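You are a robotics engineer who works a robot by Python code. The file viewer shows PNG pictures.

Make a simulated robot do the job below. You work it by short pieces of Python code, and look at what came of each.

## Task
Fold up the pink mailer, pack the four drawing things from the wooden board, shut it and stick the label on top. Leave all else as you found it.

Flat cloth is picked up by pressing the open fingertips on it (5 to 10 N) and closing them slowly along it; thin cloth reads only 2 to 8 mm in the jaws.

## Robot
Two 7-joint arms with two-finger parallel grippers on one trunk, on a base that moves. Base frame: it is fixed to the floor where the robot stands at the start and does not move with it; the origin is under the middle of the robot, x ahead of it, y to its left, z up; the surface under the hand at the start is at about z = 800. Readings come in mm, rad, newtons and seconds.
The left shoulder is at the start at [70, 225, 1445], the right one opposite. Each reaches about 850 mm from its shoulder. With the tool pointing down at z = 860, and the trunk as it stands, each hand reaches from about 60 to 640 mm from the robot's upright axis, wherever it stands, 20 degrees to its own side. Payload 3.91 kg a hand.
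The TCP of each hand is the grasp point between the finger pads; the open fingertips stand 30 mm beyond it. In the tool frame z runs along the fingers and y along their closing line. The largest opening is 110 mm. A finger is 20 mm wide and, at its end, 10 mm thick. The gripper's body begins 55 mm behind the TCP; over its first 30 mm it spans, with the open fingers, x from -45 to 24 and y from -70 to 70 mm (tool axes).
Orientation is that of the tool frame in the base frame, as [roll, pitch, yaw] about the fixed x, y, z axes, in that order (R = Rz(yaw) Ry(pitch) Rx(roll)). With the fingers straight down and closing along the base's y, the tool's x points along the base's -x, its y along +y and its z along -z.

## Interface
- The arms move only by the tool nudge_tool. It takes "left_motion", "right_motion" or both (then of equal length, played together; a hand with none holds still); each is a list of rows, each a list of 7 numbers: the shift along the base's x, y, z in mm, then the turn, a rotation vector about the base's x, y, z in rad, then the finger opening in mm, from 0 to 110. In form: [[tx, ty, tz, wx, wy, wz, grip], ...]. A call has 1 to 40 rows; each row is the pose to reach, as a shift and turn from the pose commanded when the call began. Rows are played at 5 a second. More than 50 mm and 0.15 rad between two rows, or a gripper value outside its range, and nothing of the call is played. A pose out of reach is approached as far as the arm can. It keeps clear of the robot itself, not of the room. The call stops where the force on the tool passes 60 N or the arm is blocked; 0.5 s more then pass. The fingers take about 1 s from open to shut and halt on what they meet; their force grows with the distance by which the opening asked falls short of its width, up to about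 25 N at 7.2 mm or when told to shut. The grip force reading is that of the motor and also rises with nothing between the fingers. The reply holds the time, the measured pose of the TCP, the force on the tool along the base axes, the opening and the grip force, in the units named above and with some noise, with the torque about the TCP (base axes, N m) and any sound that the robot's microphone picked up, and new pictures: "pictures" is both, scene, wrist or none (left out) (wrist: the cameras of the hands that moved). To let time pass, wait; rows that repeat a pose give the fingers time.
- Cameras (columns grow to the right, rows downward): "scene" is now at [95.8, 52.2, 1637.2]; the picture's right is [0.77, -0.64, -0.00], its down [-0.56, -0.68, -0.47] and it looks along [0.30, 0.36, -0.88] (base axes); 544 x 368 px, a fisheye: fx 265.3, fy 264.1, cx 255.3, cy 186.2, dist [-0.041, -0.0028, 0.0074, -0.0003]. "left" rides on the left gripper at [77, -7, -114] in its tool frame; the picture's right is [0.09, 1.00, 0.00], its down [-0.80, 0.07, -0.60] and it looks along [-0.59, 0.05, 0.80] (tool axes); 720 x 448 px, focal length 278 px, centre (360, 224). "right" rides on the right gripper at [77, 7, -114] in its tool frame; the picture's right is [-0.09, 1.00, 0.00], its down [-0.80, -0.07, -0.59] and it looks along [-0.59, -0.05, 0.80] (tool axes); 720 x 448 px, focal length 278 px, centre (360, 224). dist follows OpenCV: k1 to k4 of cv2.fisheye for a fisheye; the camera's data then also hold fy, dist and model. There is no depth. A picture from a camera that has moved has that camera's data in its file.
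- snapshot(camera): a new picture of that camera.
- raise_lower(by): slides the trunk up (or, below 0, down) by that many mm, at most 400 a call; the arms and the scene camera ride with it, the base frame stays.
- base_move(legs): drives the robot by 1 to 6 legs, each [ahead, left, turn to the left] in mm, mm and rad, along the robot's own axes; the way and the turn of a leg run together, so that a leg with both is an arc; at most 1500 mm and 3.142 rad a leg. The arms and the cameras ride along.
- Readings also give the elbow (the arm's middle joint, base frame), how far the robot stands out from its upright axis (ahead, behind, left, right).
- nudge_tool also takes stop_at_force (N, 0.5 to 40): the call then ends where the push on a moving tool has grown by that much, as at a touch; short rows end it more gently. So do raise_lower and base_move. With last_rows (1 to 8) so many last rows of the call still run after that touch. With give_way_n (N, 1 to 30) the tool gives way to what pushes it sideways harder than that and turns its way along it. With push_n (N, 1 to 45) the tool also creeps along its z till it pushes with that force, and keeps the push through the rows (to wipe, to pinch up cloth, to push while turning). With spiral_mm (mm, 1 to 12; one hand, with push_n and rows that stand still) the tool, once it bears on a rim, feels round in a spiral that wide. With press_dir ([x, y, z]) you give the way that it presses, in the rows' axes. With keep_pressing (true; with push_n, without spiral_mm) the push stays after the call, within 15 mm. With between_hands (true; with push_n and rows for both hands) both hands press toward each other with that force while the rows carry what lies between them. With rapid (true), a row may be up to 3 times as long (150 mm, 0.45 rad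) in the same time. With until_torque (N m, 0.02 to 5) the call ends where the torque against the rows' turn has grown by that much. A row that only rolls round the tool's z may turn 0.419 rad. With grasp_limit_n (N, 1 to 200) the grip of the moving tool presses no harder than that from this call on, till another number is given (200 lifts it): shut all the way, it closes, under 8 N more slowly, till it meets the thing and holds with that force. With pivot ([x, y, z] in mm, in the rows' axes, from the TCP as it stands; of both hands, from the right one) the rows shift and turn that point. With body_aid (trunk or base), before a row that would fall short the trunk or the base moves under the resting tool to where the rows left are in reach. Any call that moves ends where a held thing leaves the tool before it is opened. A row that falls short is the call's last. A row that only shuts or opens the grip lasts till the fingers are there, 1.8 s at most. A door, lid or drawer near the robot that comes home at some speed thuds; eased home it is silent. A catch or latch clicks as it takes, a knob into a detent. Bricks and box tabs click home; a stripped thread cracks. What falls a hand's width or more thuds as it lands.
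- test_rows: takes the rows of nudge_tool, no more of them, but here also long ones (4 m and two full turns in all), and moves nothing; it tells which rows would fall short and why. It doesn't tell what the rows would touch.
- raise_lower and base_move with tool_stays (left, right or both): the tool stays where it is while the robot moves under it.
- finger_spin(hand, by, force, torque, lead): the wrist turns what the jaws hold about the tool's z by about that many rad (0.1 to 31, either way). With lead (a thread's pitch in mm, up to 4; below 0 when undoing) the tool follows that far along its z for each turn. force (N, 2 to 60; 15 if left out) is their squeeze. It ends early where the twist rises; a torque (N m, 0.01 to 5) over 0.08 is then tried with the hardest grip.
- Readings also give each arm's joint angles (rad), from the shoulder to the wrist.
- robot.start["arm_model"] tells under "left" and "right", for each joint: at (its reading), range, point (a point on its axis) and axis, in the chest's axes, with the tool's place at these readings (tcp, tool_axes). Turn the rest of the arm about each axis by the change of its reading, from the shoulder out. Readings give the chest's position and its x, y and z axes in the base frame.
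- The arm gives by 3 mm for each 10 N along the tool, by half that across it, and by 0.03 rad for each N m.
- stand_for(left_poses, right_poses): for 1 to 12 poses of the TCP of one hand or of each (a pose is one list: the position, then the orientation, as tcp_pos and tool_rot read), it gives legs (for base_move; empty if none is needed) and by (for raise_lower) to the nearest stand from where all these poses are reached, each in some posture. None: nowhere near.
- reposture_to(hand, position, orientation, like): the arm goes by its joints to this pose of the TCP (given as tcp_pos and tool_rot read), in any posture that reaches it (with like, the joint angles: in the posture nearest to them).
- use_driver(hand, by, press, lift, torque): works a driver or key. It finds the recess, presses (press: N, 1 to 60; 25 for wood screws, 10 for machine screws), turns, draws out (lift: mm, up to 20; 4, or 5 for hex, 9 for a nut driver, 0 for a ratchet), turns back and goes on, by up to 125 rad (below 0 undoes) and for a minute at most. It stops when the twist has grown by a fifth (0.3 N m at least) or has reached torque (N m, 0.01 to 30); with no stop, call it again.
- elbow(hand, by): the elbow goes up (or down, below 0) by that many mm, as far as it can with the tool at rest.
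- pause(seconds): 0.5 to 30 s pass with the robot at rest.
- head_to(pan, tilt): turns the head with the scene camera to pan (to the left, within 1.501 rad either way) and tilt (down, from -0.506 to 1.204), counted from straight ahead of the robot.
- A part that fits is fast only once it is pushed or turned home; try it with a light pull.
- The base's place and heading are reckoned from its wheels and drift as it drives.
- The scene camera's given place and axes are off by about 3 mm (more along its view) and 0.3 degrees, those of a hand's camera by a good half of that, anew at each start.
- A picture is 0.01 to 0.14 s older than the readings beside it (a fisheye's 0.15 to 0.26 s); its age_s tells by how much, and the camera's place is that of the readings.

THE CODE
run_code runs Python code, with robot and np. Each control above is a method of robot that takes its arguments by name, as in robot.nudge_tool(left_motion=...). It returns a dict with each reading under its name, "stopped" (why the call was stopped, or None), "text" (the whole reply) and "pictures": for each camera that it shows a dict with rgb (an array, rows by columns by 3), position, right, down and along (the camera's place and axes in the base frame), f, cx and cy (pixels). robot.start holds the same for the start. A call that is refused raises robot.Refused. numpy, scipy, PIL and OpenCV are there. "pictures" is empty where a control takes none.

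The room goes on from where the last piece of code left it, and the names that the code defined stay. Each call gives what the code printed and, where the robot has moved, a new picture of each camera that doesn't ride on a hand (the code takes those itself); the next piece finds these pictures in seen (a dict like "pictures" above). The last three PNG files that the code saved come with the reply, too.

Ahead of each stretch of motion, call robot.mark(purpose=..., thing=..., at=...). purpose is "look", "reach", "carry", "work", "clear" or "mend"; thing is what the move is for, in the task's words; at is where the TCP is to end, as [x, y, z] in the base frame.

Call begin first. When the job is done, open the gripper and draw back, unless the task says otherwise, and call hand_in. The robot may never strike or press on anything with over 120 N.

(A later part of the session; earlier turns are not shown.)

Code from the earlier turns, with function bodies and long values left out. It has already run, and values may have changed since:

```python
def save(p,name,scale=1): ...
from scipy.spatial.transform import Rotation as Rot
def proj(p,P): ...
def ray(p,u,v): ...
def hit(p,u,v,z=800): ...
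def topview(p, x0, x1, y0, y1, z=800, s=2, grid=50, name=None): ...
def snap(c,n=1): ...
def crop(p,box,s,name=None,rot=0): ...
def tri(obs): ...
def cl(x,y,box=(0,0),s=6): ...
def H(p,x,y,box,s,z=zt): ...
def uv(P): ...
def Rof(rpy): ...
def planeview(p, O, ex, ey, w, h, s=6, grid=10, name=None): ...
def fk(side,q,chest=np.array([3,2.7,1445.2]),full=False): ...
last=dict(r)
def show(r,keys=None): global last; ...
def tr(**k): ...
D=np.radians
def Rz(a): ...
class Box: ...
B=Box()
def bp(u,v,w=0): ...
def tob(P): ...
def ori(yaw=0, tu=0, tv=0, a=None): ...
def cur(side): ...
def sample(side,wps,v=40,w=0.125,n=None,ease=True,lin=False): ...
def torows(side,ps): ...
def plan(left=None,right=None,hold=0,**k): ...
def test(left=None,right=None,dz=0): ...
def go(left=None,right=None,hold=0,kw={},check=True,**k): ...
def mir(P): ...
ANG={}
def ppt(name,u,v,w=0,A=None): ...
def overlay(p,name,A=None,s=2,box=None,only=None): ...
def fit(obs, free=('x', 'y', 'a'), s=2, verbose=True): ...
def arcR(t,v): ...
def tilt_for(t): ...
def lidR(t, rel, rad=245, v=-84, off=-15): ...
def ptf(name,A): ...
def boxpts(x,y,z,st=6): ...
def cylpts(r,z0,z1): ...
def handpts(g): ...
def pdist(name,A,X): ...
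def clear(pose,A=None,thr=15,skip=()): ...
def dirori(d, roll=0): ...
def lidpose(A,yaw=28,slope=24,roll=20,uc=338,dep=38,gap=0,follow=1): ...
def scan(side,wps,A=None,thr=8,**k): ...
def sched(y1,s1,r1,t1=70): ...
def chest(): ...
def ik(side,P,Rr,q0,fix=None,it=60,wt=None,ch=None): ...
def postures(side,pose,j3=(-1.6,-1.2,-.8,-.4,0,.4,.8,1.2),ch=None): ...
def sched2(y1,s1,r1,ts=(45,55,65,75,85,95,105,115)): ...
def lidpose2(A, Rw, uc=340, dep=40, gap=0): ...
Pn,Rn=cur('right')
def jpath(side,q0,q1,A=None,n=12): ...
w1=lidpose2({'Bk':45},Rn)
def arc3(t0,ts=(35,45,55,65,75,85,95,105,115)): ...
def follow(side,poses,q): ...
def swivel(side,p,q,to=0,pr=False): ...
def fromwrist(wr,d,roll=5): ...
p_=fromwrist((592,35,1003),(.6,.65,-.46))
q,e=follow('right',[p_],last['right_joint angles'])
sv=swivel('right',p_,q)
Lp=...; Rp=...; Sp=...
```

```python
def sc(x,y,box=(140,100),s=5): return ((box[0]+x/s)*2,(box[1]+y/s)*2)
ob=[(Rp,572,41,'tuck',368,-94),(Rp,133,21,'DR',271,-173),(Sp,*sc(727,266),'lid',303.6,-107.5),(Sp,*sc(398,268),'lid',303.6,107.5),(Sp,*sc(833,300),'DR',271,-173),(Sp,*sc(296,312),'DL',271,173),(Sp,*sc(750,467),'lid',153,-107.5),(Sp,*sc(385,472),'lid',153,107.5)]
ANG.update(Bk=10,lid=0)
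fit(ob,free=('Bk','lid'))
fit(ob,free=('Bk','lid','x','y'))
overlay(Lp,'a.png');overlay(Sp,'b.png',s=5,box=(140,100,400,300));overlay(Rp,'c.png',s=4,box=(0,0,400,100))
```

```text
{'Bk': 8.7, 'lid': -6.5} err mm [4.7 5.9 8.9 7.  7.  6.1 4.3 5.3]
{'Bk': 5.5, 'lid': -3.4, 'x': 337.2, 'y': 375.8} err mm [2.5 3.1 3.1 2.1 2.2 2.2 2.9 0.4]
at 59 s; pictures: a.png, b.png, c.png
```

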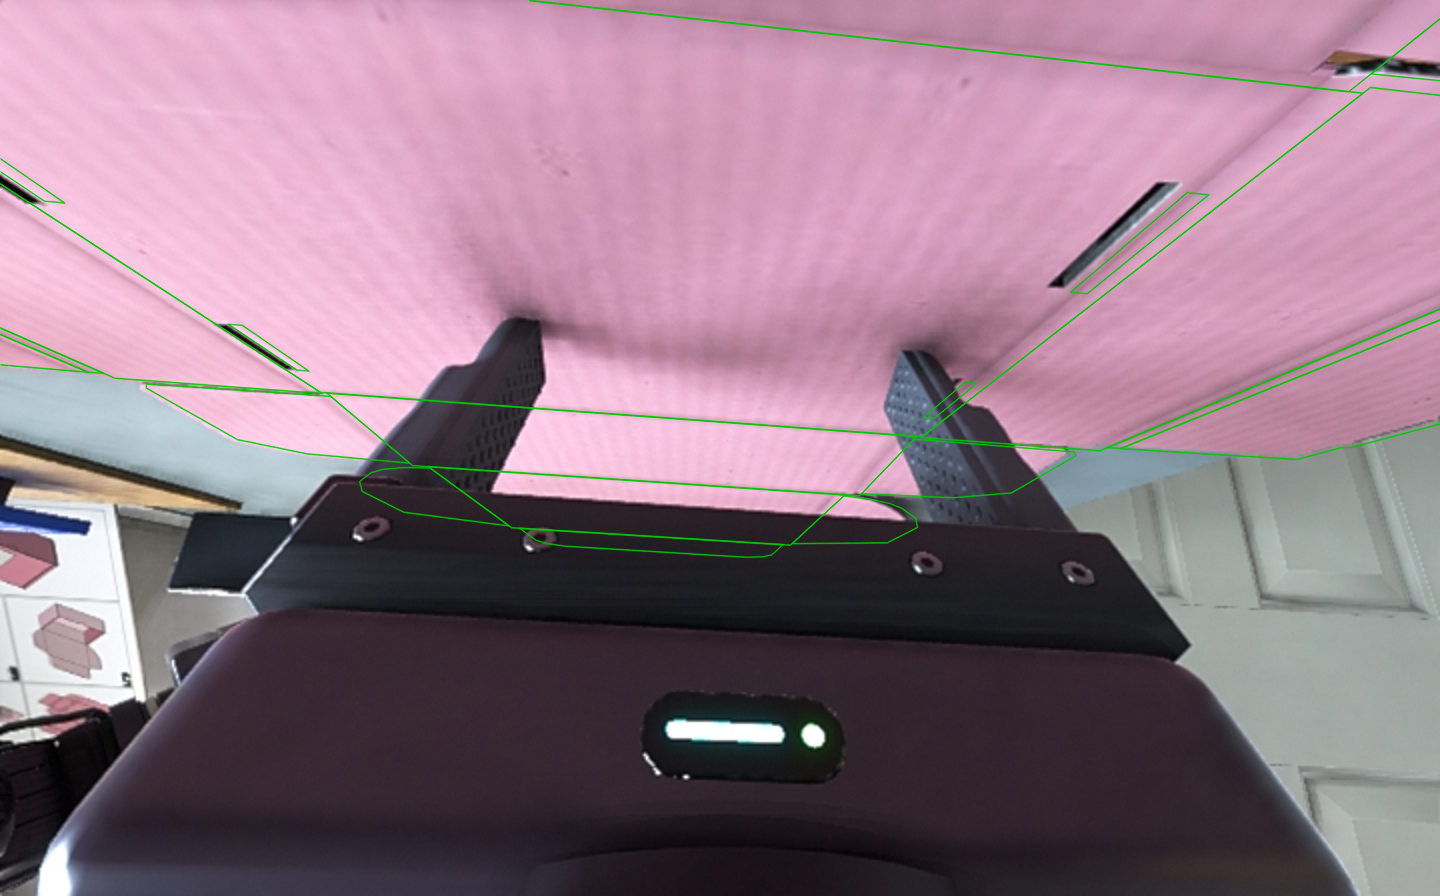

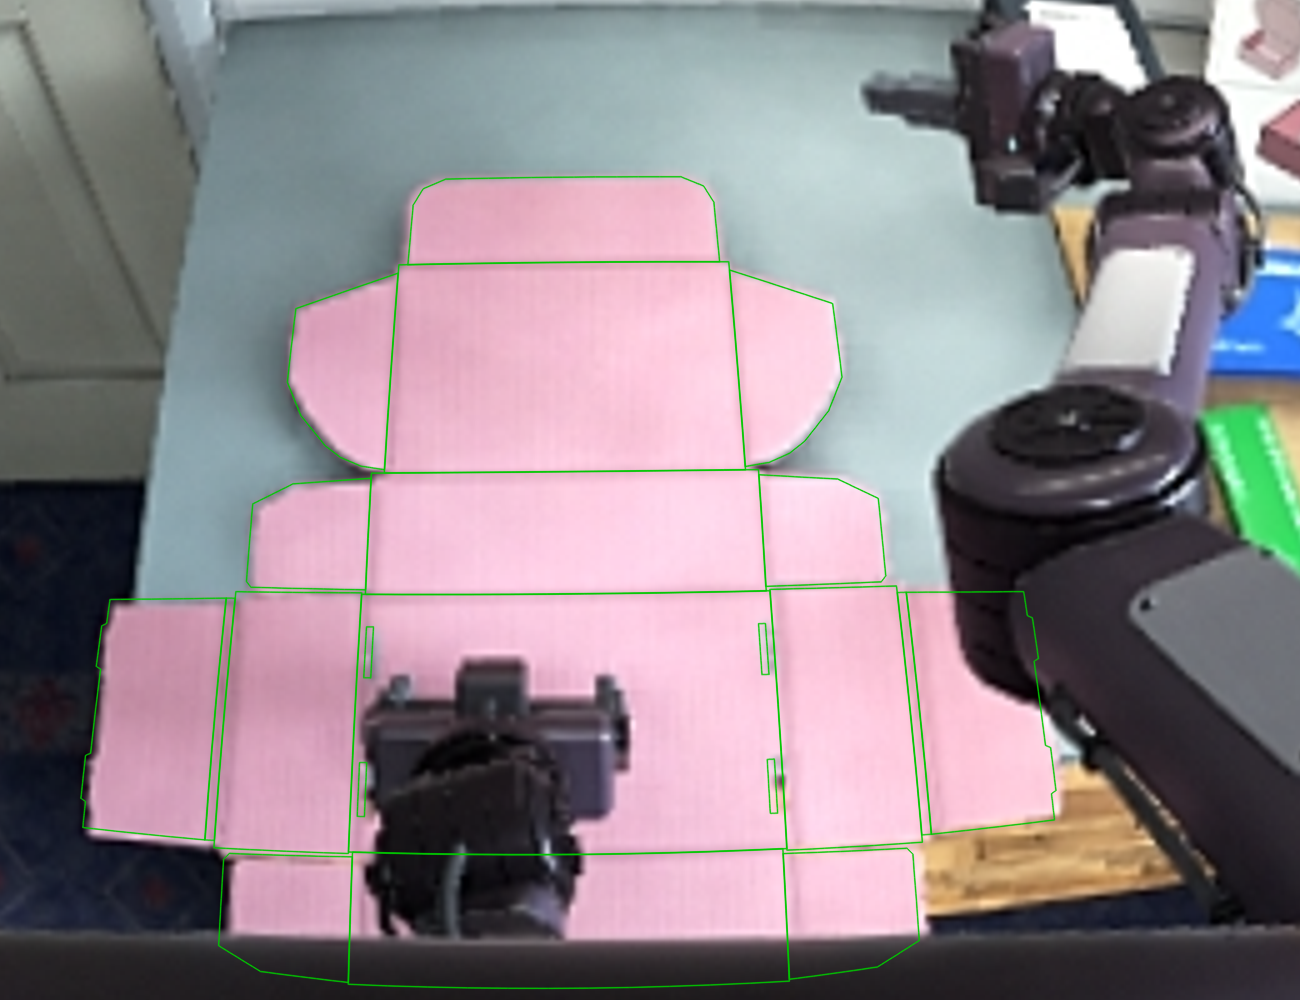

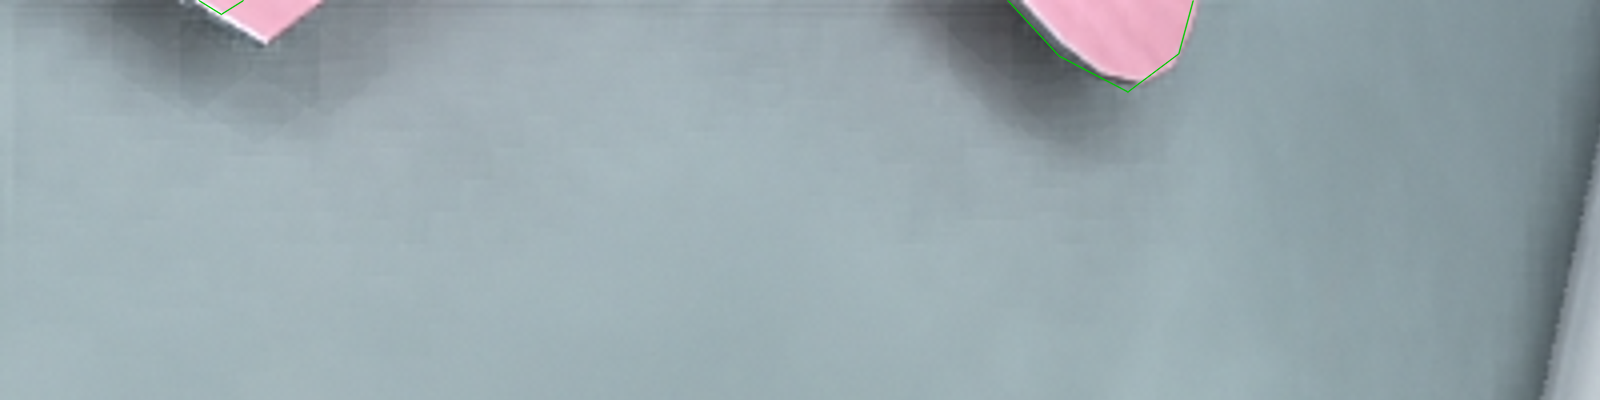

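```python
oL=[(Lp,1168,184,'base',-56,111.5),(Lp,1056,286,'base',-25,111.5),(Lp,38,204,'base',-25,-111.5),(Lp,227,325,'base',25,-111.5),(Lp,294,370,'base',56,-111.5),(Lp,1335,76,'base',-76.3,117.5)]
fit(oL)
fit(oL+ob,free=('Bk','lid','x','y','a'))
fit(ob[:2],free=('Bk',))
print(tob(ppt('tuck',335,-101.5)),tob(ppt('DR',271,-173)))
print(last['chest position'])
pR=cur('right');print(swivel('right',pR,last['right_joint angles'],to=-.6,pr=True))
```

```text
{'x': 337.6, 'y': 370.5, 'a': 1.9} err mm [0.5 0.7 0.6 1.1 0.8 0.2]
{'Bk': 6.7, 'lid': -5.3, 'x': 337.0, 'y': 371.1, 'a': 2.0} err mm [1.3 1.4 0.4 0.8 0.6 0.6 2.  0.6 3.9 0.1 0.4 0.6 1.1 1.9]
{'Bk': 7.2} err mm [0.7 0.7]
[ 334.2984476  -101.5          15.63038413] [ 270.33415912 -173.           13.49267549]
[3.8, 366.1, 1308.2]
      [ 0.84 -0.22  1.27  0.82 -0.6  -1.23  0.41] [ 297.  187. 1114.] 0.0
      [ 0.79 -0.14  1.14  0.74 -0.79 -1.13  0.64] [ 291.  165. 1104.] 0.0
      [ 0.76 -0.07  1.02  0.69 -0.9  -1.02  0.81] [ 287.  146. 1098.] 0.0
      [ 0.74 -0.01  0.89  0.64 -0.97 -0.92  0.94] [ 285.  130. 1096.] 0.0
      [ 0.73  0.04  0.77  0.61 -1.01 -0.81  1.04] [ 283.  115. 1095.] 0.0
      [ 0.73  0.09  0.64  0.59 -1.04 -0.7   1.14] [ 282.  102. 1096.] 0.0
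      [ 0.72  0.14  0.52  0.57 -1.06 -0.6   1.22] [ 281.   91. 1098.] 0.0
      [ 0.72  0.18  0.4   0.57 -1.07 -0.49  1.31] [ 280.   81. 1100.] 0.0
      [ 0.72  0.22  0.27  0.57 -1.06 -0.39  1.39] [ 280.   71. 1102.] 0.0
      [ 0.72  0.26  0.15  0.57 -1.06 -0.29  1.47] [ 279.   62. 1104.] 0.0
      [ 0.73  0.3   0.02  0.59 -1.04 -0.19  1.55] [ 278.   54. 1107.] 0.0
      [ 0.73  0.33 -0.1   0.61 -1.01 -0.1   1.63] [ 277.   45. 1110.] 0.0
      [ 0.74  0.37 -0.23  0.64 -0.98 -0.01  1.72] [ 276.   37. 1113.] 0.0
      [ 0.74  0.41 -0.35  0.67 -0.93  0.07  1.81] [ 275.   28. 1116.] 0.0
      [ 0.75  0.45 -0.48  0.7  -0.88  0.15  1.91] [ 274.   19. 1120.] 0.0
      [ 0.77  0.49 -0.6   0.73 -0.81  0.22  2.  ] [ 273.   10. 1126.] 0.0
('free', array([ 0.77,  0.49, -0.6 ,  0.73, -0.81,  0.22,  2.  ]))
at 59 s; pictures: none, as the robot has not moved
```

```python
def lidpose3(A,yaw=30,slope=48,uc=325,dep=12,gap=0,g=44):
    Rr,t=ptf('lid',A)
    d=np.array([np.tan(D(yaw)),1,-np.tan(D(slope))]);d/=np.linalg.norm(d)
    n=np.array([0,np.sin(D(slope)),np.cos(D(slope))]);x=np.cross(n,d)
    tip=np.array([uc,-101.5,-2.5])+dep*d+(g/2-gap)*n
    return ppt('lid',*tip,A),Rz(B.a)@Rr@np.c_[x,n,d],g
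def lowest(p): 
    X=handpts(p[2])['fing']@p[1].T+p[0]-30*p[1][:,2];return round(X[:,2].min()-800.4,1)
for yaw,slope in ((25,45),(35,45),(35,55),(45,55)):
    p_=lidpose3(ANG,yaw,slope,dep=7)
    print(yaw,slope,p_[0].round(),p_[1][:,0].round(2),lowest(p_),clear(p_,None,14));postures('right',p_,j3=(-.8,-.4,0))
```

```text
25 45 [666. 301. 827.] [-0.95  0.19 -0.25] 1.5 {'fing-lid': 8.6, 'fing-tuck': 0.1}
    [ 0.89  0.24 -0.8   0.49 -0.93  0.1   1.4 ] [ 311.   83. 1134.]
    [ 0.85  0.17 -0.4   0.4  -1.01 -0.18  1.12] [ 307.  100. 1126.]
    [ 0.78  0.09  0.    0.42 -1.   -0.5   0.87] [ 298.  114. 1111.]
35 45 [667. 301. 827.] [-0.9   0.28 -0.34] 0.9 {'fing-lid': 6.6, 'fing-DR': 12.5, 'fing-tuck': 0.1, 'body-DR': 7.0}
    [ 0.72  0.36 -0.8   0.83 -0.72  0.03  1.53] [ 273.   50. 1103.]
    [ 0.63  0.23 -0.4   0.77 -0.86 -0.2   1.23] [ 261.   80. 1082.]
    [ 0.57  0.08  0.    0.74 -0.91 -0.47  0.92] [ 252.  117. 1068.]
35 55 [666. 303. 823.] [-0.92  0.18 -0.34] 1.4 {'fing-lid': 7.9, 'fing-tuck': 0.3}
    [ 0.79  0.31 -0.8   0.8  -0.81 -0.18  1.49] [ 288.   64. 1113.]
    [ 0.68  0.19 -0.4   0.77 -0.88 -0.43  1.19] [ 273.   92. 1089.]
    [ 0.6   0.03  0.    0.78 -0.84 -0.71  0.85] [ 257.  132. 1071.]
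45 55 [667. 302. 824.] [-0.86  0.26 -0.44] 0.7 {'fing-lid': 6.0, 'fing-DR': 11.6, 'fing-tuck': 0.2}
    [ 0.66  0.37 -0.8   0.99 -0.62 -0.22  1.5 ] [ 260.   46. 1092.]
    [ 0.53  0.22 -0.4   0.97 -0.71 -0.42  1.17] [ 238.   85. 1064.]
    [ 0.45  0.01  0.    0.97 -0.71 -0.65  0.79] [ 221.  139. 1047.]
at 59 s; pictures: none, as the robot has not moved
```

```python
pin=lidpose3(ANG,38,50,dep=7);print(lowest(pin),clear(pin,None,14))
pw=(pin[0]+[0,-75,55],pin[1],44)
q2,e,el=ik('right',pw[0],pw[1],[.7,.5,-.8,1.1,-.6,0,1.5],fix=2);print(q2.round(2),e,el)
jpath('right',last['right_joint angles'],q2,None,n=9)
```

```text
0.9 {'fing-lid': 6.6, 'fing-DR': 12.5, 'fing-tuck': 0.1, 'body-DR': 12.2}
[ 0.75  0.58 -0.8   1.07 -0.82 -0.03  1.65] 1.1791147132646408e-05 [ 259.57081926  -10.38270623 1127.22204928]
    0.0 [720. 179. 905.] [ 0.59  0.66 -0.46] wr [ 589.   33. 1006.] elb [ 296.  190. 1114.] {}
    0.12 [759. 121. 949.] [ 0.69  0.51 -0.52] wr [ 608.    9. 1063.] elb [ 300.  162. 1113.] {}
    0.25 [790.  90. 999.] [ 0.76  0.4  -0.51] wr [ 622.    3. 1112.] elb [ 301.  135. 1113.] {}
    0.38 [ 810.   88. 1042.] [ 0.81  0.34 -0.47] wr [ 631.   14. 1146.] elb [ 299.  109. 1114.] {}
    0.5 [ 818.  111. 1065.] [ 0.83  0.34 -0.44] wr [ 635.   36. 1161.] elb [ 296.   84. 1115.] {}
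    0.62 [ 810.  148. 1059.] [ 0.81  0.39 -0.44] wr [ 632.   62. 1155.] elb [ 290.   60. 1117.] {}
    0.75 [ 785.  188. 1023.] [ 0.74  0.47 -0.48] wr [ 622.   85. 1129.] elb [ 282.   36. 1120.] {}
    0.88 [738. 217. 960.] [ 0.62  0.54 -0.56] wr [ 601.   98. 1084.] elb [ 272.   13. 1123.] {}
    1.0 [667. 227. 881.] [ 0.45  0.59 -0.67] wr [ 568.   97. 1028.] elb [ 260.  -10. 1127.] {}
at 59 s; pictures: none, as the robot has not moved
```

```python
def rpy(Rr): return [float(x) for x in Rot.from_matrix(Rr).as_euler('xyz')]
T_=pw[0]-30*pw[1][:,2]
robot.mark(purpose='mend',thing='lid of the pink mailer: change the arm posture',at=list(T_))
try:
    r=robot.reposture_to(hand='right',position=[float(x) for x in T_],orientation=rpy(pw[1]),like=[float(x) for x in q2]);show(r)
except robot.Refused as e: print('refused',e)
Rp=snap('right');overlay(Rp,'a.png')
def arc4(ts=(12,18,25,35,45,55,65,75,85,95,105)):
    o=[]
    for t in ts:
        f=np.clip((t-8)/37,0,1);h=np.clip((t-40)/25,0,1)
        o.append(lidpose3({'Bk':t},yaw=38-24*f-8*np.clip((t-45)/50,0,1),slope=50-25*f,uc=325,dep=7+25*h))
    return o
w_=[(pin[0]+[0,-22,3],pin[1],44),pin]+arc4()
print(tr(**plan(None,w_,v=30,w=.12))[:200])
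for t,p in zip((12,18,25,35,45,55,65,75,85,95,105),arc4()): print(t,clear(p,{'Bk':t},8))
```

```text
t 63.3 stopped: None
left [336.3, 407.7, 832.4] [3.141, 0.623, -3.126] F [-2.1, 2.1, 21.7] T [0.13, -0.15, 0.01] open 99.5 0.2 q [-0.51, -0.012, -0.738, 1.918, 0.908, -0.674, -0.307] elb [-63.7, 572.5, 1037.6]
right [652.3, 208.9, 900.0] [2.377, 0.38, 2.861] F [0.0, -0.4, 0.4] T [-0.02, 0.01, 0.0] open 0.0 19.7 q [0.731, 0.576, -0.763, 1.077, -0.845, -0.045, 1.637] elb [257.1, -7.2, 1124.6]
every row is in reach
12 {'fing-lid': 6.8, 'fing-tuck': 0.2}
18 {'fing-lid': 7.1, 'fing-tuck': 0.5, 'body-DR': 7.7}
25 {'fing-lid': 7.7, 'fing-tuck': 0.3, 'body-DR': 6.7}
35 {'fing-tuck': 0.1}
45 {'fing-tuck': 0.2}
55 {'fing-tuck': 0.1}
65 {'fing-tuck': 0.1}
75 {'fing-tuck': 0.2}
85 {'fing-tuck': 0.1}
95 {'fing-tuck': 0.2}
105 {'fing-tuck': 0.2}
at 63 s; pictures: scene, a.png
```

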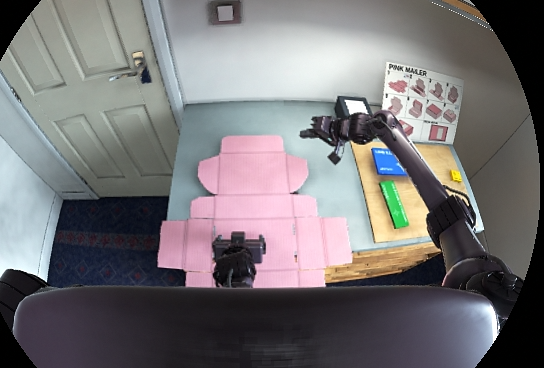

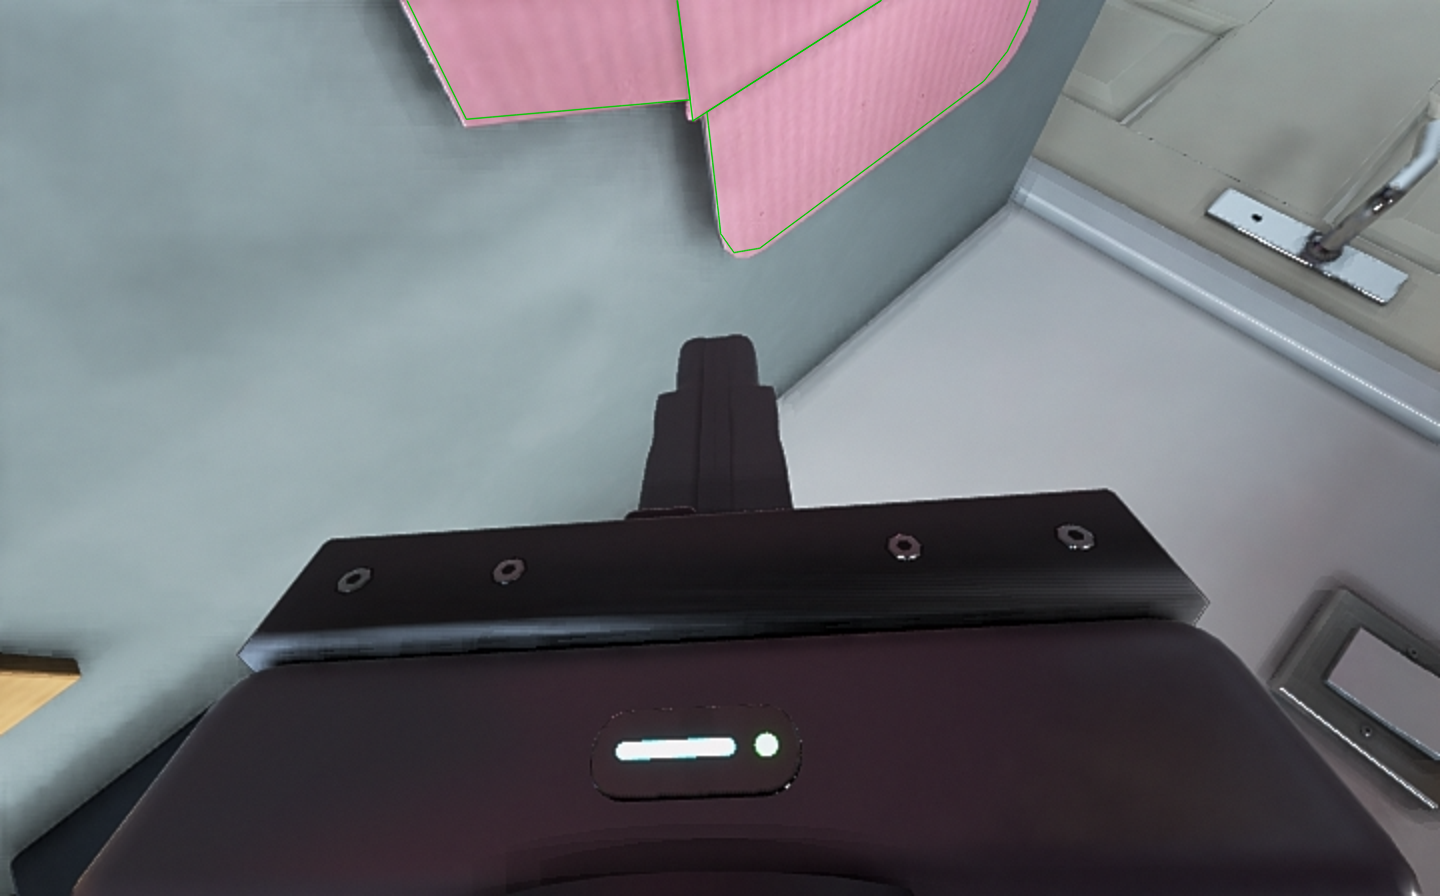

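```python
pin2=(pin[0]+[0,0,.7],pin[1],44)
robot.mark(purpose='reach',thing='lid of the pink mailer',at=list(pin2[0]-30*pin2[1][:,2]))
r=go(None,[(pin[0]+[0,-35,12],pin[1],44),(pin[0]+[0,-16,2.5],pin[1],44,10),pin2+(6,)],v=22)
Rp=snap('right');overlay(Rp,'a.png',s=4,box=(200,60,540,300))
```

```text
rows 9
t 65.5 stopped: None
left [336.3, 407.7, 832.4] [3.141, 0.623, -3.126] F [-1.6, 1.7, 21.9] T [0.15, -0.14, 0.07] open 99.9 0.1 q [-0.51, -0.012, -0.74, 1.916, 0.909, -0.674, -0.309] elb [-63.7, 572.5, 1037.6]
right [653.9, 284.6, 844.9] [2.374, 0.385, 2.858] F [-1.0, 0.0, -0.7] T [-0.04, 0.01, -0.03] open 44.0 0.5 q [0.716, 0.384, -0.827, 0.918, -0.695, -0.077, 1.552] elb [273.2, 46.3, 1100.6]
  > right joints allow a turn about the tool's z of: [2.618, -5.76]
  tip right [327.9 -80.1  21.6]
at 65 s; pictures: scene, a.png
```

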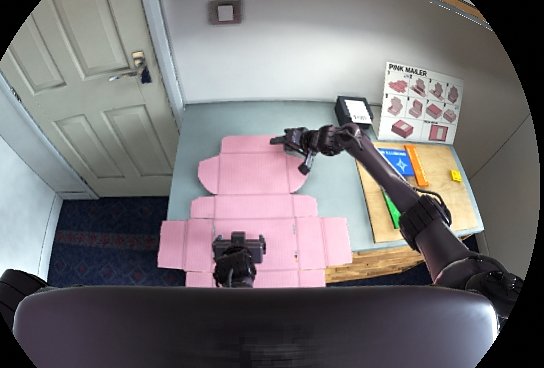

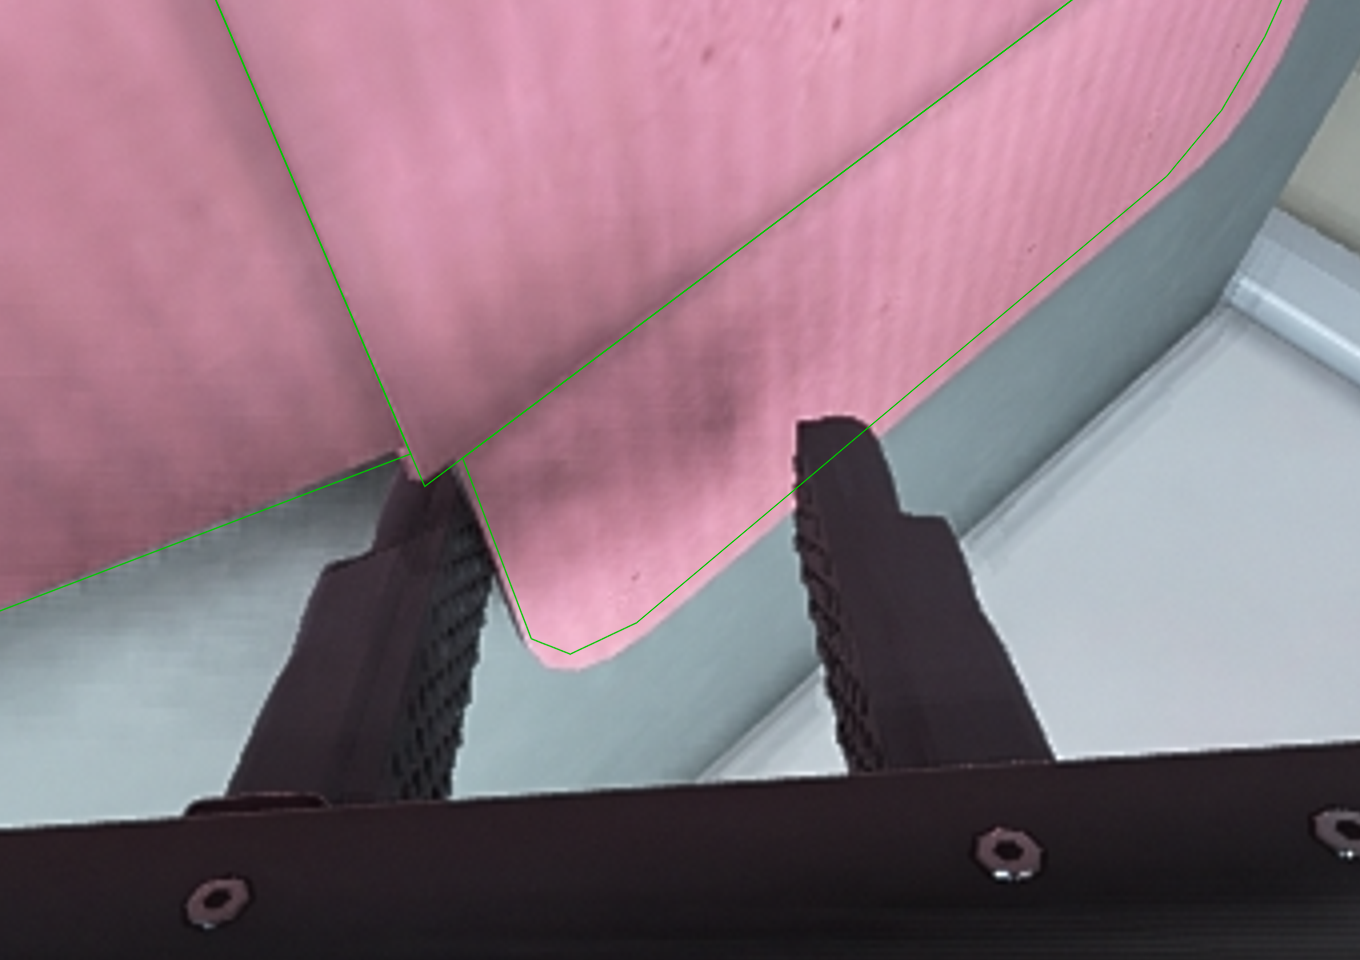

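```python
def lp(t,dep,uc=325):
    f=np.clip((t-6)/39,0,1)
    return lidpose3({'Bk':t},yaw=38-26*f-8*np.clip((t-45)/50,0,1),slope=50-26*f,uc=uc,dep=dep)
w_=[lp(6,9)+(8,),lp(11,10)+(14,),lp(18,11),lp(26,12),lp(35,14),lp(45,18)]
robot.mark(purpose='work',thing='lid and back wall of the pink mailer',at=list(lp(105,30)[0]-30*lp(105,30)[1][:,2]))
r=go(None,w_,v=24,w=.11)
ANG.update(Bk=45,lid=0)
Rp=snap('right');overlay(Rp,'a.png');Lp=snap('left');overlay(Lp,'b.png')
```

```text
rows 11
t 68.2 stopped: None
left [336.4, 407.7, 832.4] [3.141, 0.623, -3.124] F [-1.6, 3.1, 21.1] T [0.14, -0.16, 0.06] open 99.9 0.2 q [-0.51, -0.012, -0.738, 1.916, 0.908, -0.674, -0.305] elb [-63.7, 572.5, 1037.6]
right [576.2, 275.8, 995.5] [1.793, 0.849, 2.905] F [1.6, -1.2, 0.0] T [-0.03, -0.05, 0.04] open 43.9 1.0 q [0.489, 0.735, -0.726, 1.447, -0.567, 0.489, 1.323] elb [197.8, -49.9, 1108.8]
  > right joints allow a turn about the tool's z of: [2.269, -5.236]
  tip right [248.4 -76.6 187.8]
at 68 s; pictures: scene, a.png, b.png
```

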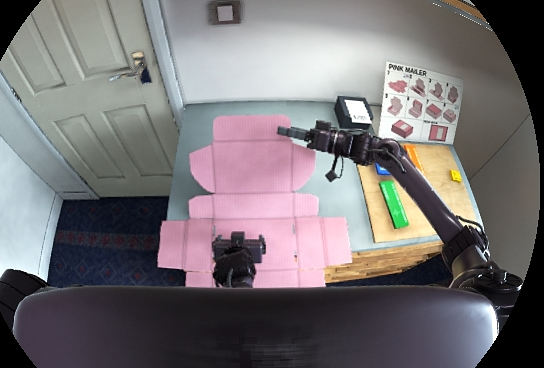

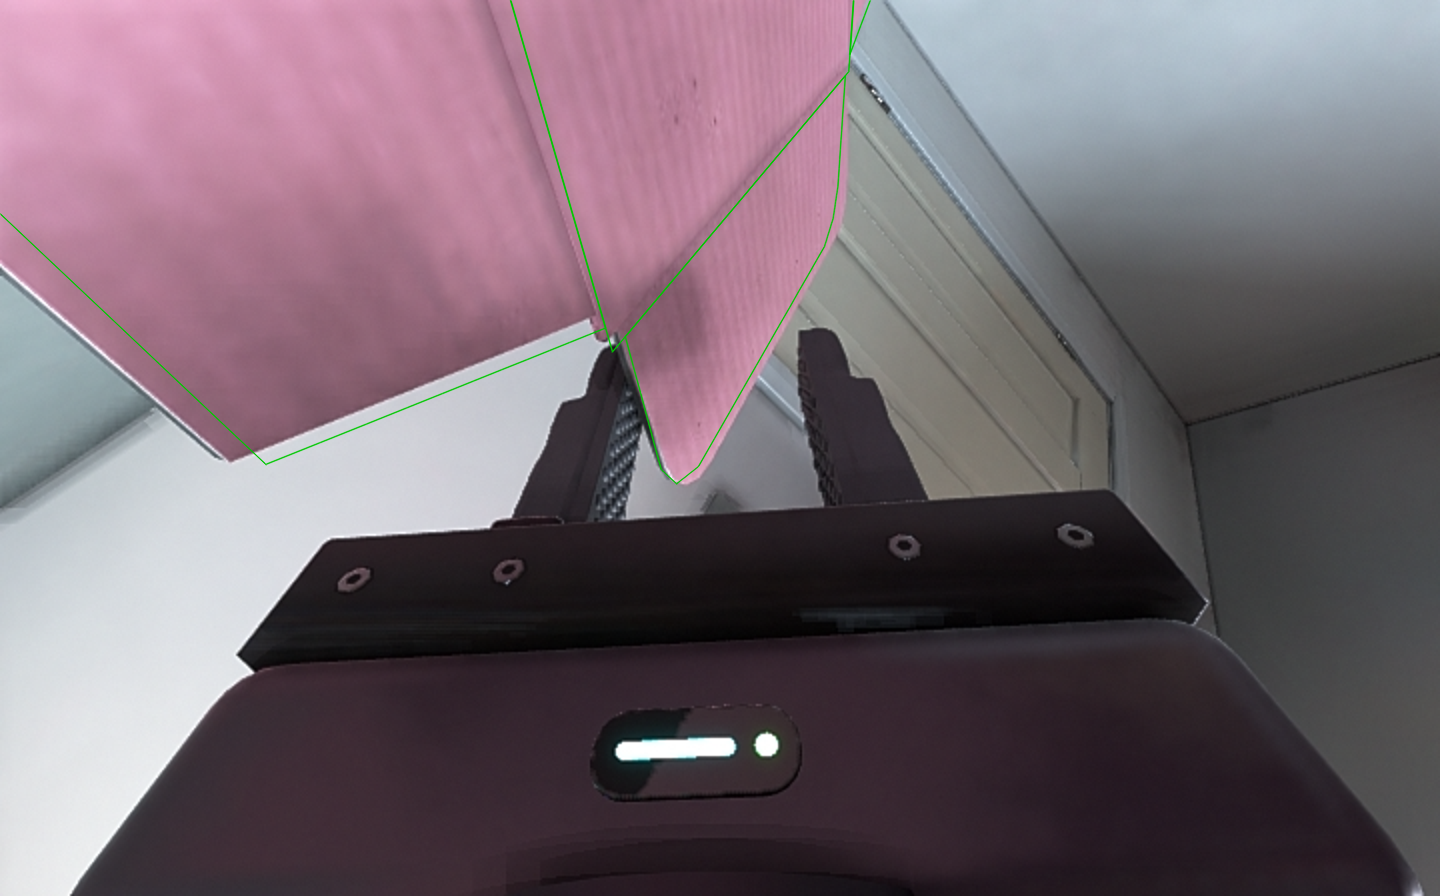

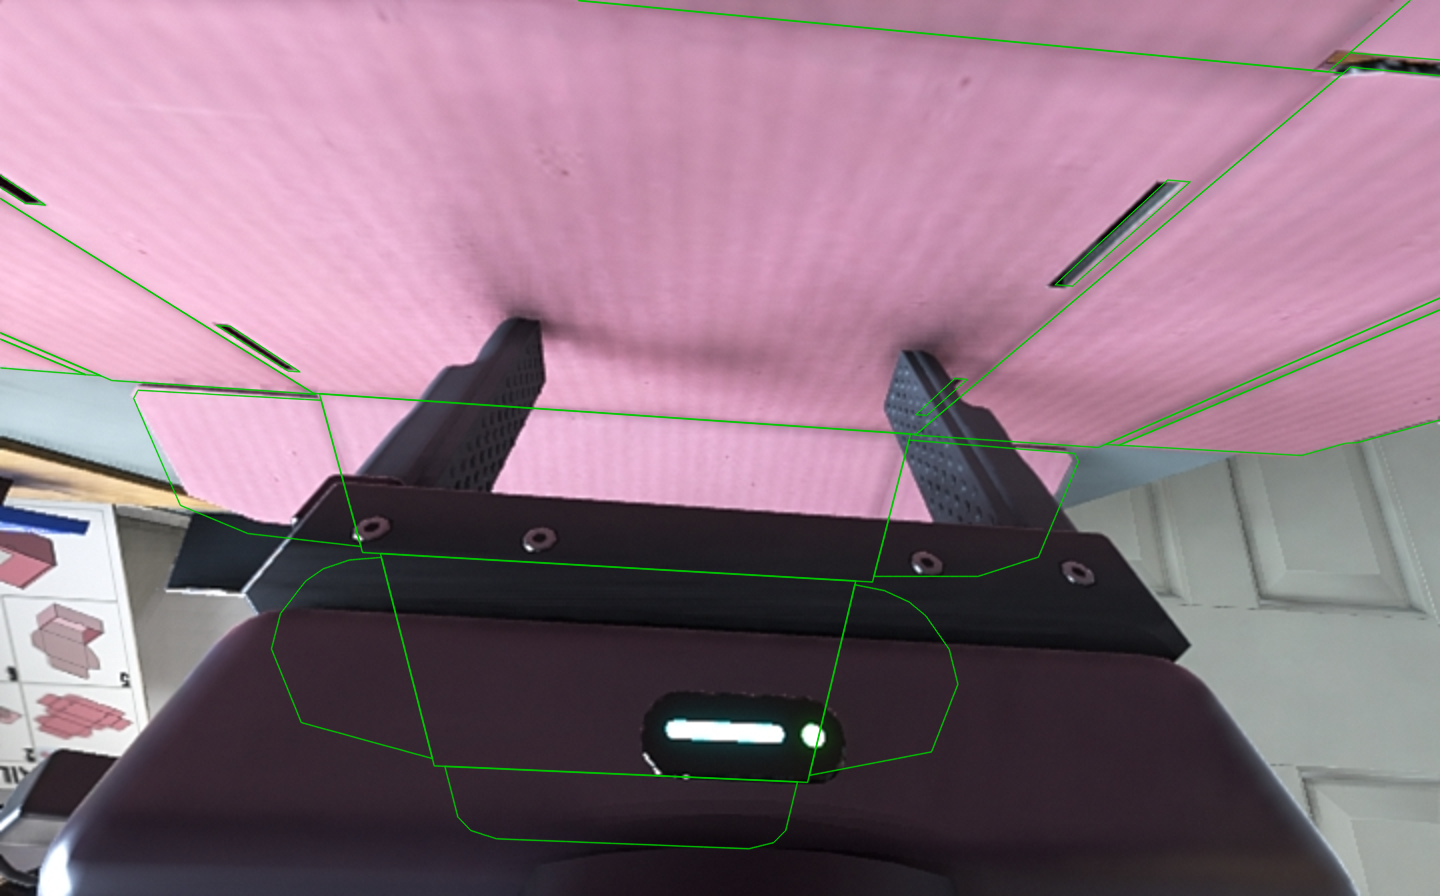

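```python
PL=cur('left')+(100,)
for t in (110,115,120,125): print(t,clear(PL,{'Bk':t-4,'lid':6},30,skip=('base','OL','OR','F','slot')))
ts=(55,65,75,85,95,105,112)
w_=[lp(t,min(32,18+(t-45)*.4)) for t in ts]
r=go(None,w_,v=30,w=.12,hold=3)
ANG.update(Bk=108,lid=6)
Rp=snap('right');overlay(Rp,'a.png');Lp=snap('left');overlay(Lp,'b.png');Sp=snap('scene');overlay(Sp,'c.png',s=5,box=(140,100,400,300))
```

```text
110 {}
115 {'body-lid': 25.0, 'body-DL': 25.0}
120 {'body-lid': 14.4, 'body-DL': 14.4, 'body-tuck': 25.2, 'wrist-lid': 20.2, 'wrist-tuck': 14.3}
125 {'body-lid': 3.0, 'body-DL': 3.1, 'body-tuck': 5.3, 'wrist-lid': 2.3, 'wrist-tuck': 0.0}
rows 14
t 71.0 stopped: None
left [336.5, 407.8, 832.4] [-3.141, 0.625, -3.121] F [-0.5, 1.6, 21.0] T [0.12, -0.19, 0.07] open 99.9 0.1 q [-0.508, -0.014, -0.737, 1.913, 0.906, -0.672, -0.304] elb [-61.8, 575.0, 1034.2]
right [305.2, 277.7, 1026.8] [-1.024, 1.159, 0.172] F [1.4, -0.1, 0.2] T [-0.04, -0.01, 0.0] open 43.9 1.0 q [-0.318, 1.18, -0.723, 2.112, 0.157, 0.784, 0.211] elb [48.3, -131.3, 1183.4]
  > right joints allow a turn about the tool's z of: [2.967, -3.316]
  tip right [-24.4 -64.9 229.7]
at 71 s; pictures: scene, a.png, b.png, c.png
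```

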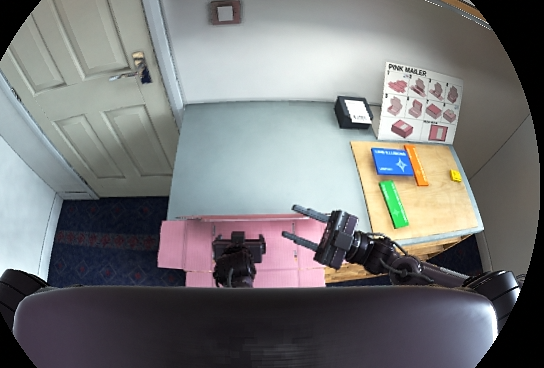

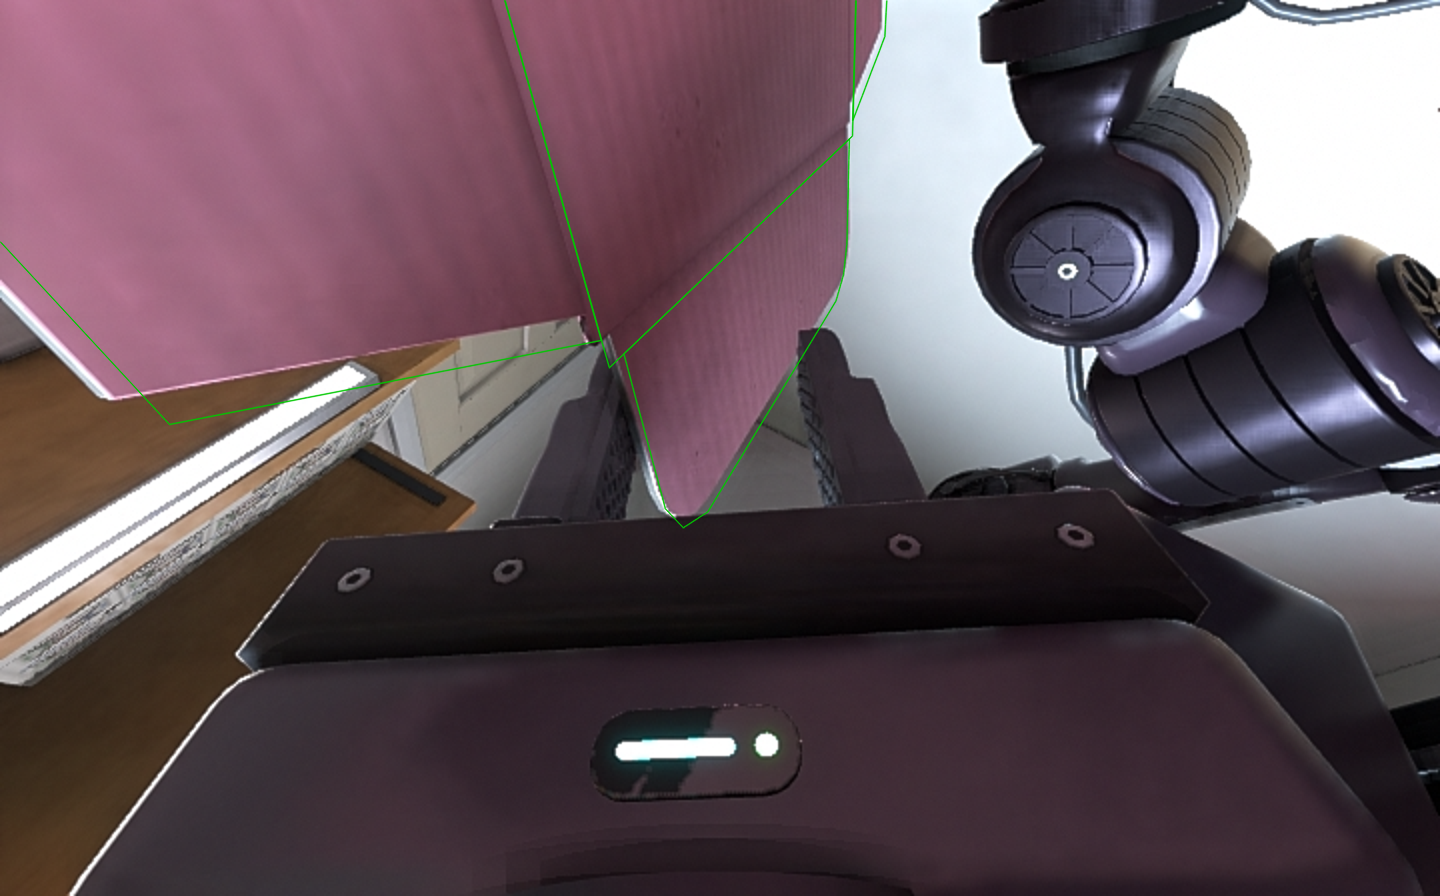

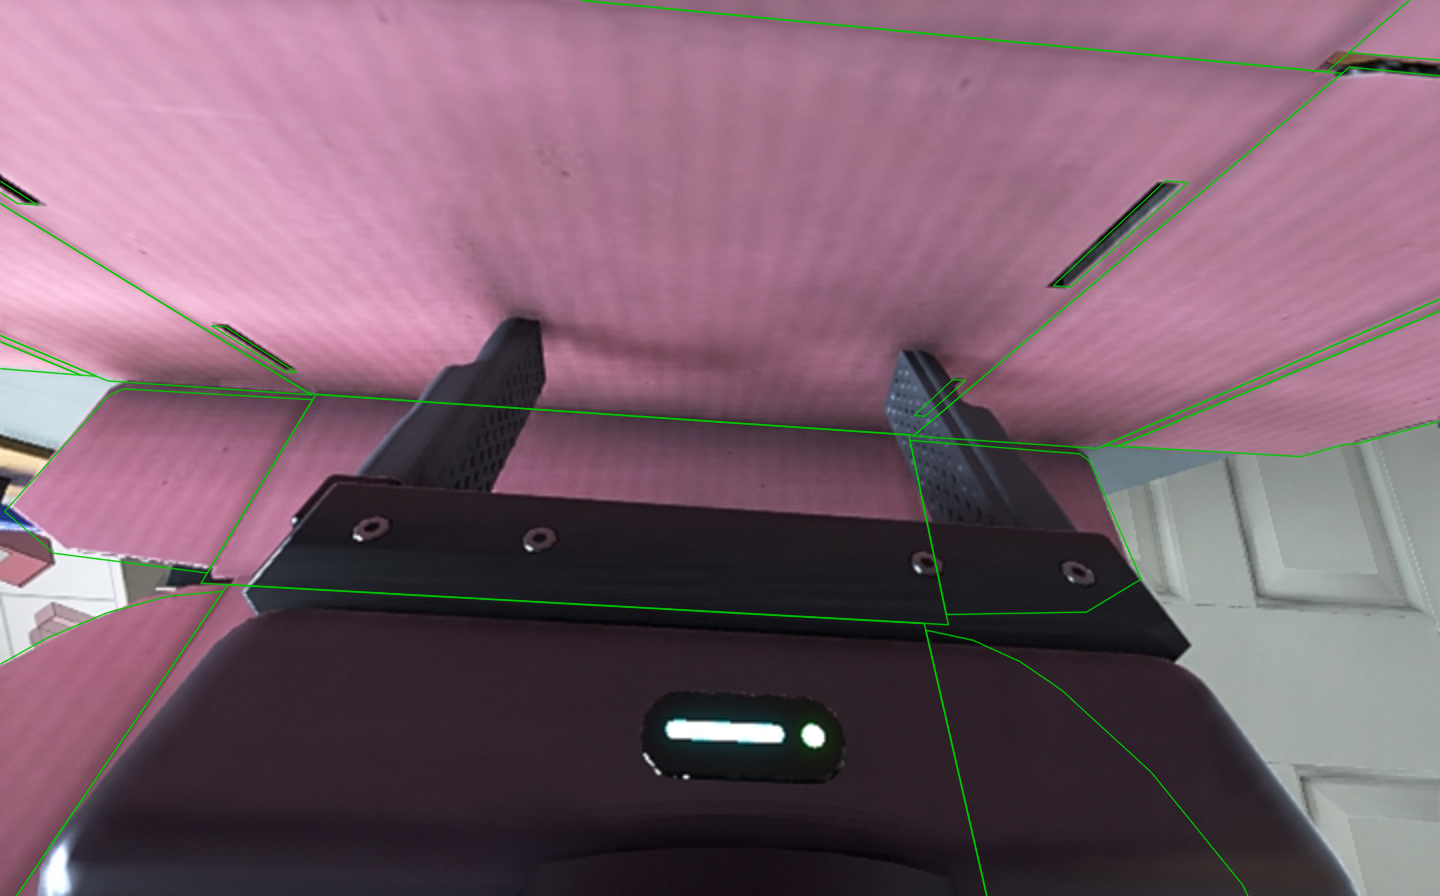

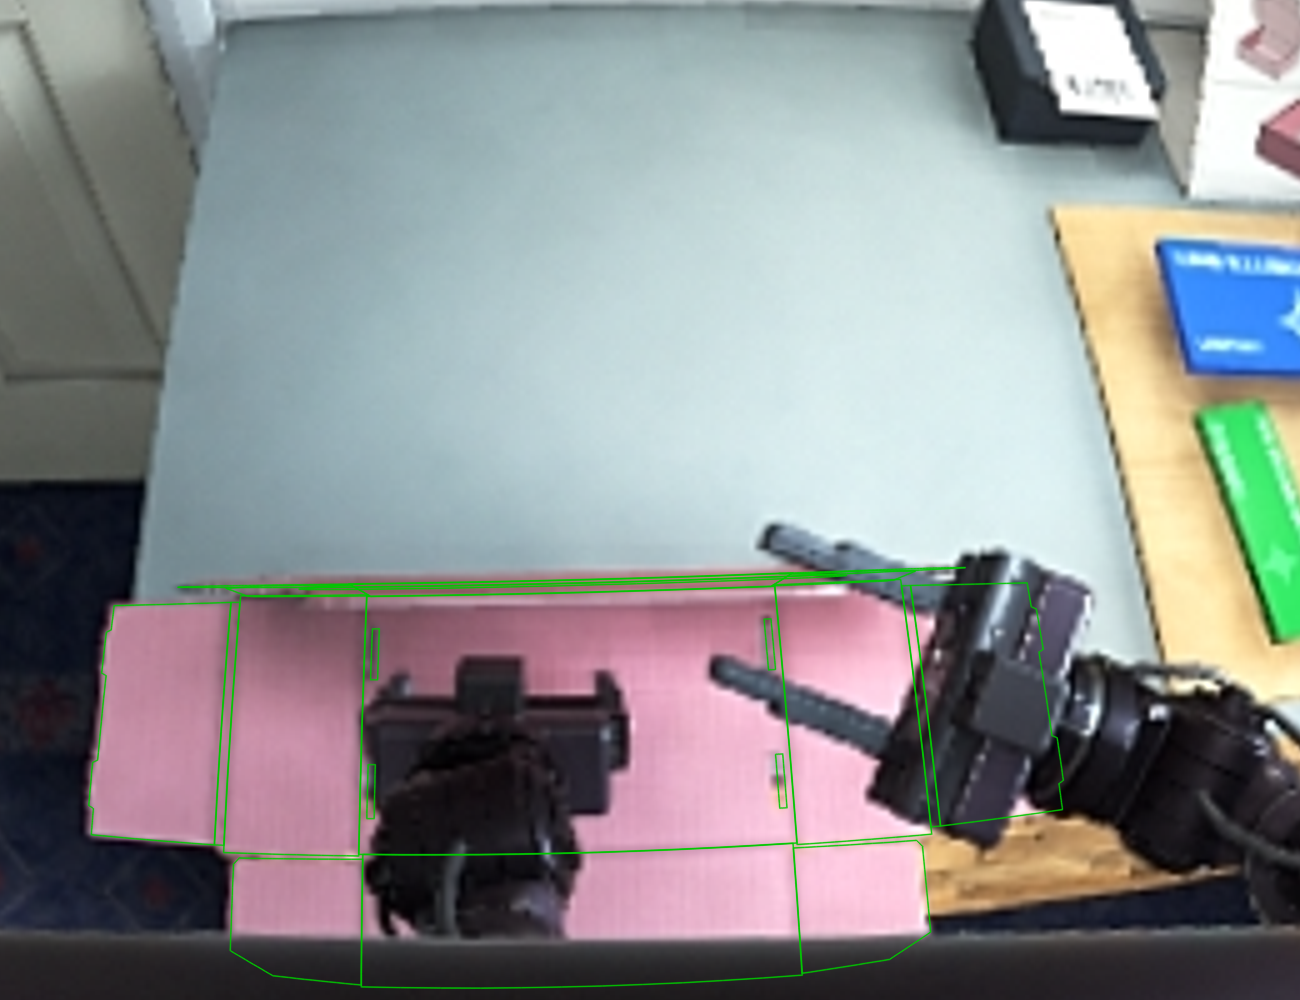

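```python
fit([(Lp,17,506,'BR',132.6,-187),(Lp,56,548,'BR',145.5,-163),(Lp,216,567,'BR',149,-115.3),(Lp,231,582,'lid',153,-107.5),(Rp,110,399,'DR',271,-173),(Rp,580,317,'DR',297,-107.5),(Rp,848,128,'lid',303.6,104)],free=('Bk','lid'))
def hold_pose(uc,v,tu,g=100,w=0):
    Rr=ori(0,tu);return bp(uc,v,w)-10*Rr[:,0],Rr,g
Pl,Rl=cur('left');ce=tob(Pl+10*Rl[:,0]);print(ce)
for tu in (44,48,52):
    hp=hold_pose(ce[0],ce[1],tu,w=ce[2])
    print(tu,clear(hp,{'Bk':124,'lid':11},25,skip=('base',)),test([hp],[lp(t,32) for t in (118,125,132)])[:200])
```

```text
{'Bk': 107.3, 'lid': 5.6} err mm [2.8 2.  2.5 1.8 3.3 4.4 4.5]
[10.1644718  36.56322936 -1.07986204]
44 {'fing-OL': 20.9, 'body-lid': 5.0, 'body-DL': 5.1, 'body-tuck': 6.9, 'wrist-lid': 9.3, 'wrist-tuck': 0.0} every row is in reach
48 {'fing-OL': 20.9, 'body-lid': 11.6, 'body-DL': 11.6, 'body-tuck': 19.5, 'cam-F': 18.9, 'wrist-lid': 20.9, 'wrist-tuck': 8.8} every row is in reach
52 {'fing-OL': 20.9, 'body-lid': 17.8, 'body-DL': 17.8, 'cam-F': 8.1, 'wrist-tuck': 24.1} every row is in reach
at 71 s; pictures: scene
```

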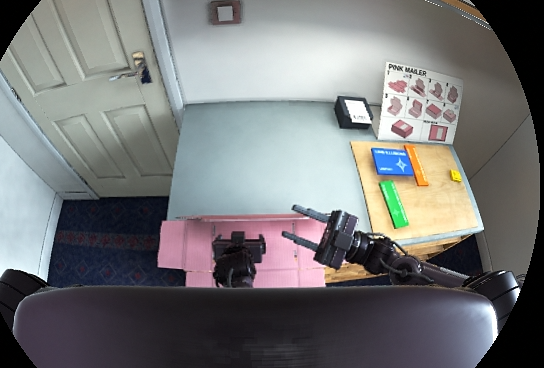

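```python
robot.mark(purpose='work',thing='base of the pink mailer: hold it down',at=list(hold_pose(ce[0],ce[1],50)[0]-30*ori(0,50)[:,2]))
rot=lambda a:Rot.from_rotvec(Rz(B.a)@[0,-D(a),0]).as_matrix()
cw=Pl+10*Rl[:,0]
hp=lambda a:(cw-10*(rot(a)@Rl)[:,0],rot(a)@Rl,100)
r=go([hp(7),hp(14)],w=.05,kw=dict(push_n=22,press_dir=[0,0,-1],keep_pressing=True),hold=1)
print(tob(cur('left')[0]+10*cur('left')[1][:,0]))
robot.mark(purpose='work',thing='lid and back wall of the pink mailer',at=list(lp(131,32)[0]-30*lp(131,32)[1][:,2]))
r=go(None,[lp(t,32) for t in (118,125,131)],v=18,w=.08,hold=3)
ANG.update(Bk=126,lid=6)
Rp=snap('right');overlay(Rp,'a.png');Lp=snap('left');overlay(Lp,'b.png')
```

```text
rows 7
t 72.6 stopped: None
left [330.3, 407.3, 828.7] [-3.139, 0.878, -3.126] F [-0.3, -0.3, 19.8] T [0.15, -0.31, 0.01] open 99.9 0.1 q [-0.565, 0.079, -0.778, 1.855, 0.82, -0.328, -0.122] elb [-79.3, 600.2, 1045.7]
right [305.2, 277.4, 1026.9] [-1.024, 1.16, 0.172] F [1.4, -0.1, 0.0] T [-0.03, 0.0, 0.0] open 43.9 0.7 q [-0.318, 1.18, -0.723, 2.112, 0.155, 0.784, 0.213] elb [48.3, -131.3, 1183.4]
  > left joints allow a turn about the tool's z of: [3.491, -1.047]
  tip left [17.6 35.9  6.2]
[11.20131081 36.03319391 -1.45530636]
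rows 9
t 75.3 stopped: None
left [330.0, 407.2, 828.6] [-3.138, 0.88, -3.126] F [0.5, -0.5, 21.2] T [0.21, -0.4, 0.03] open 99.9 0.1 q [-0.565, 0.08, -0.78, 1.854, 0.819, -0.325, -0.122] elb [-79.3, 600.2, 1045.7]
right [243.9, 278.2, 979.9] [-1.084, 0.826, 0.124] F [0.0, 0.0, -0.2] T [-0.04, -0.02, 0.0] open 43.8 0.3 q [-0.283, 1.098, -0.913, 1.943, 0.117, 1.037, -0.279] elb [47.2, -115.2, 1159.7]
  > right joints allow a turn about the tool's z of: [3.84, -2.967]
  tip right [-88.4 -62.3 186.1]
at 75 s; pictures: scene, a.png, b.png
```

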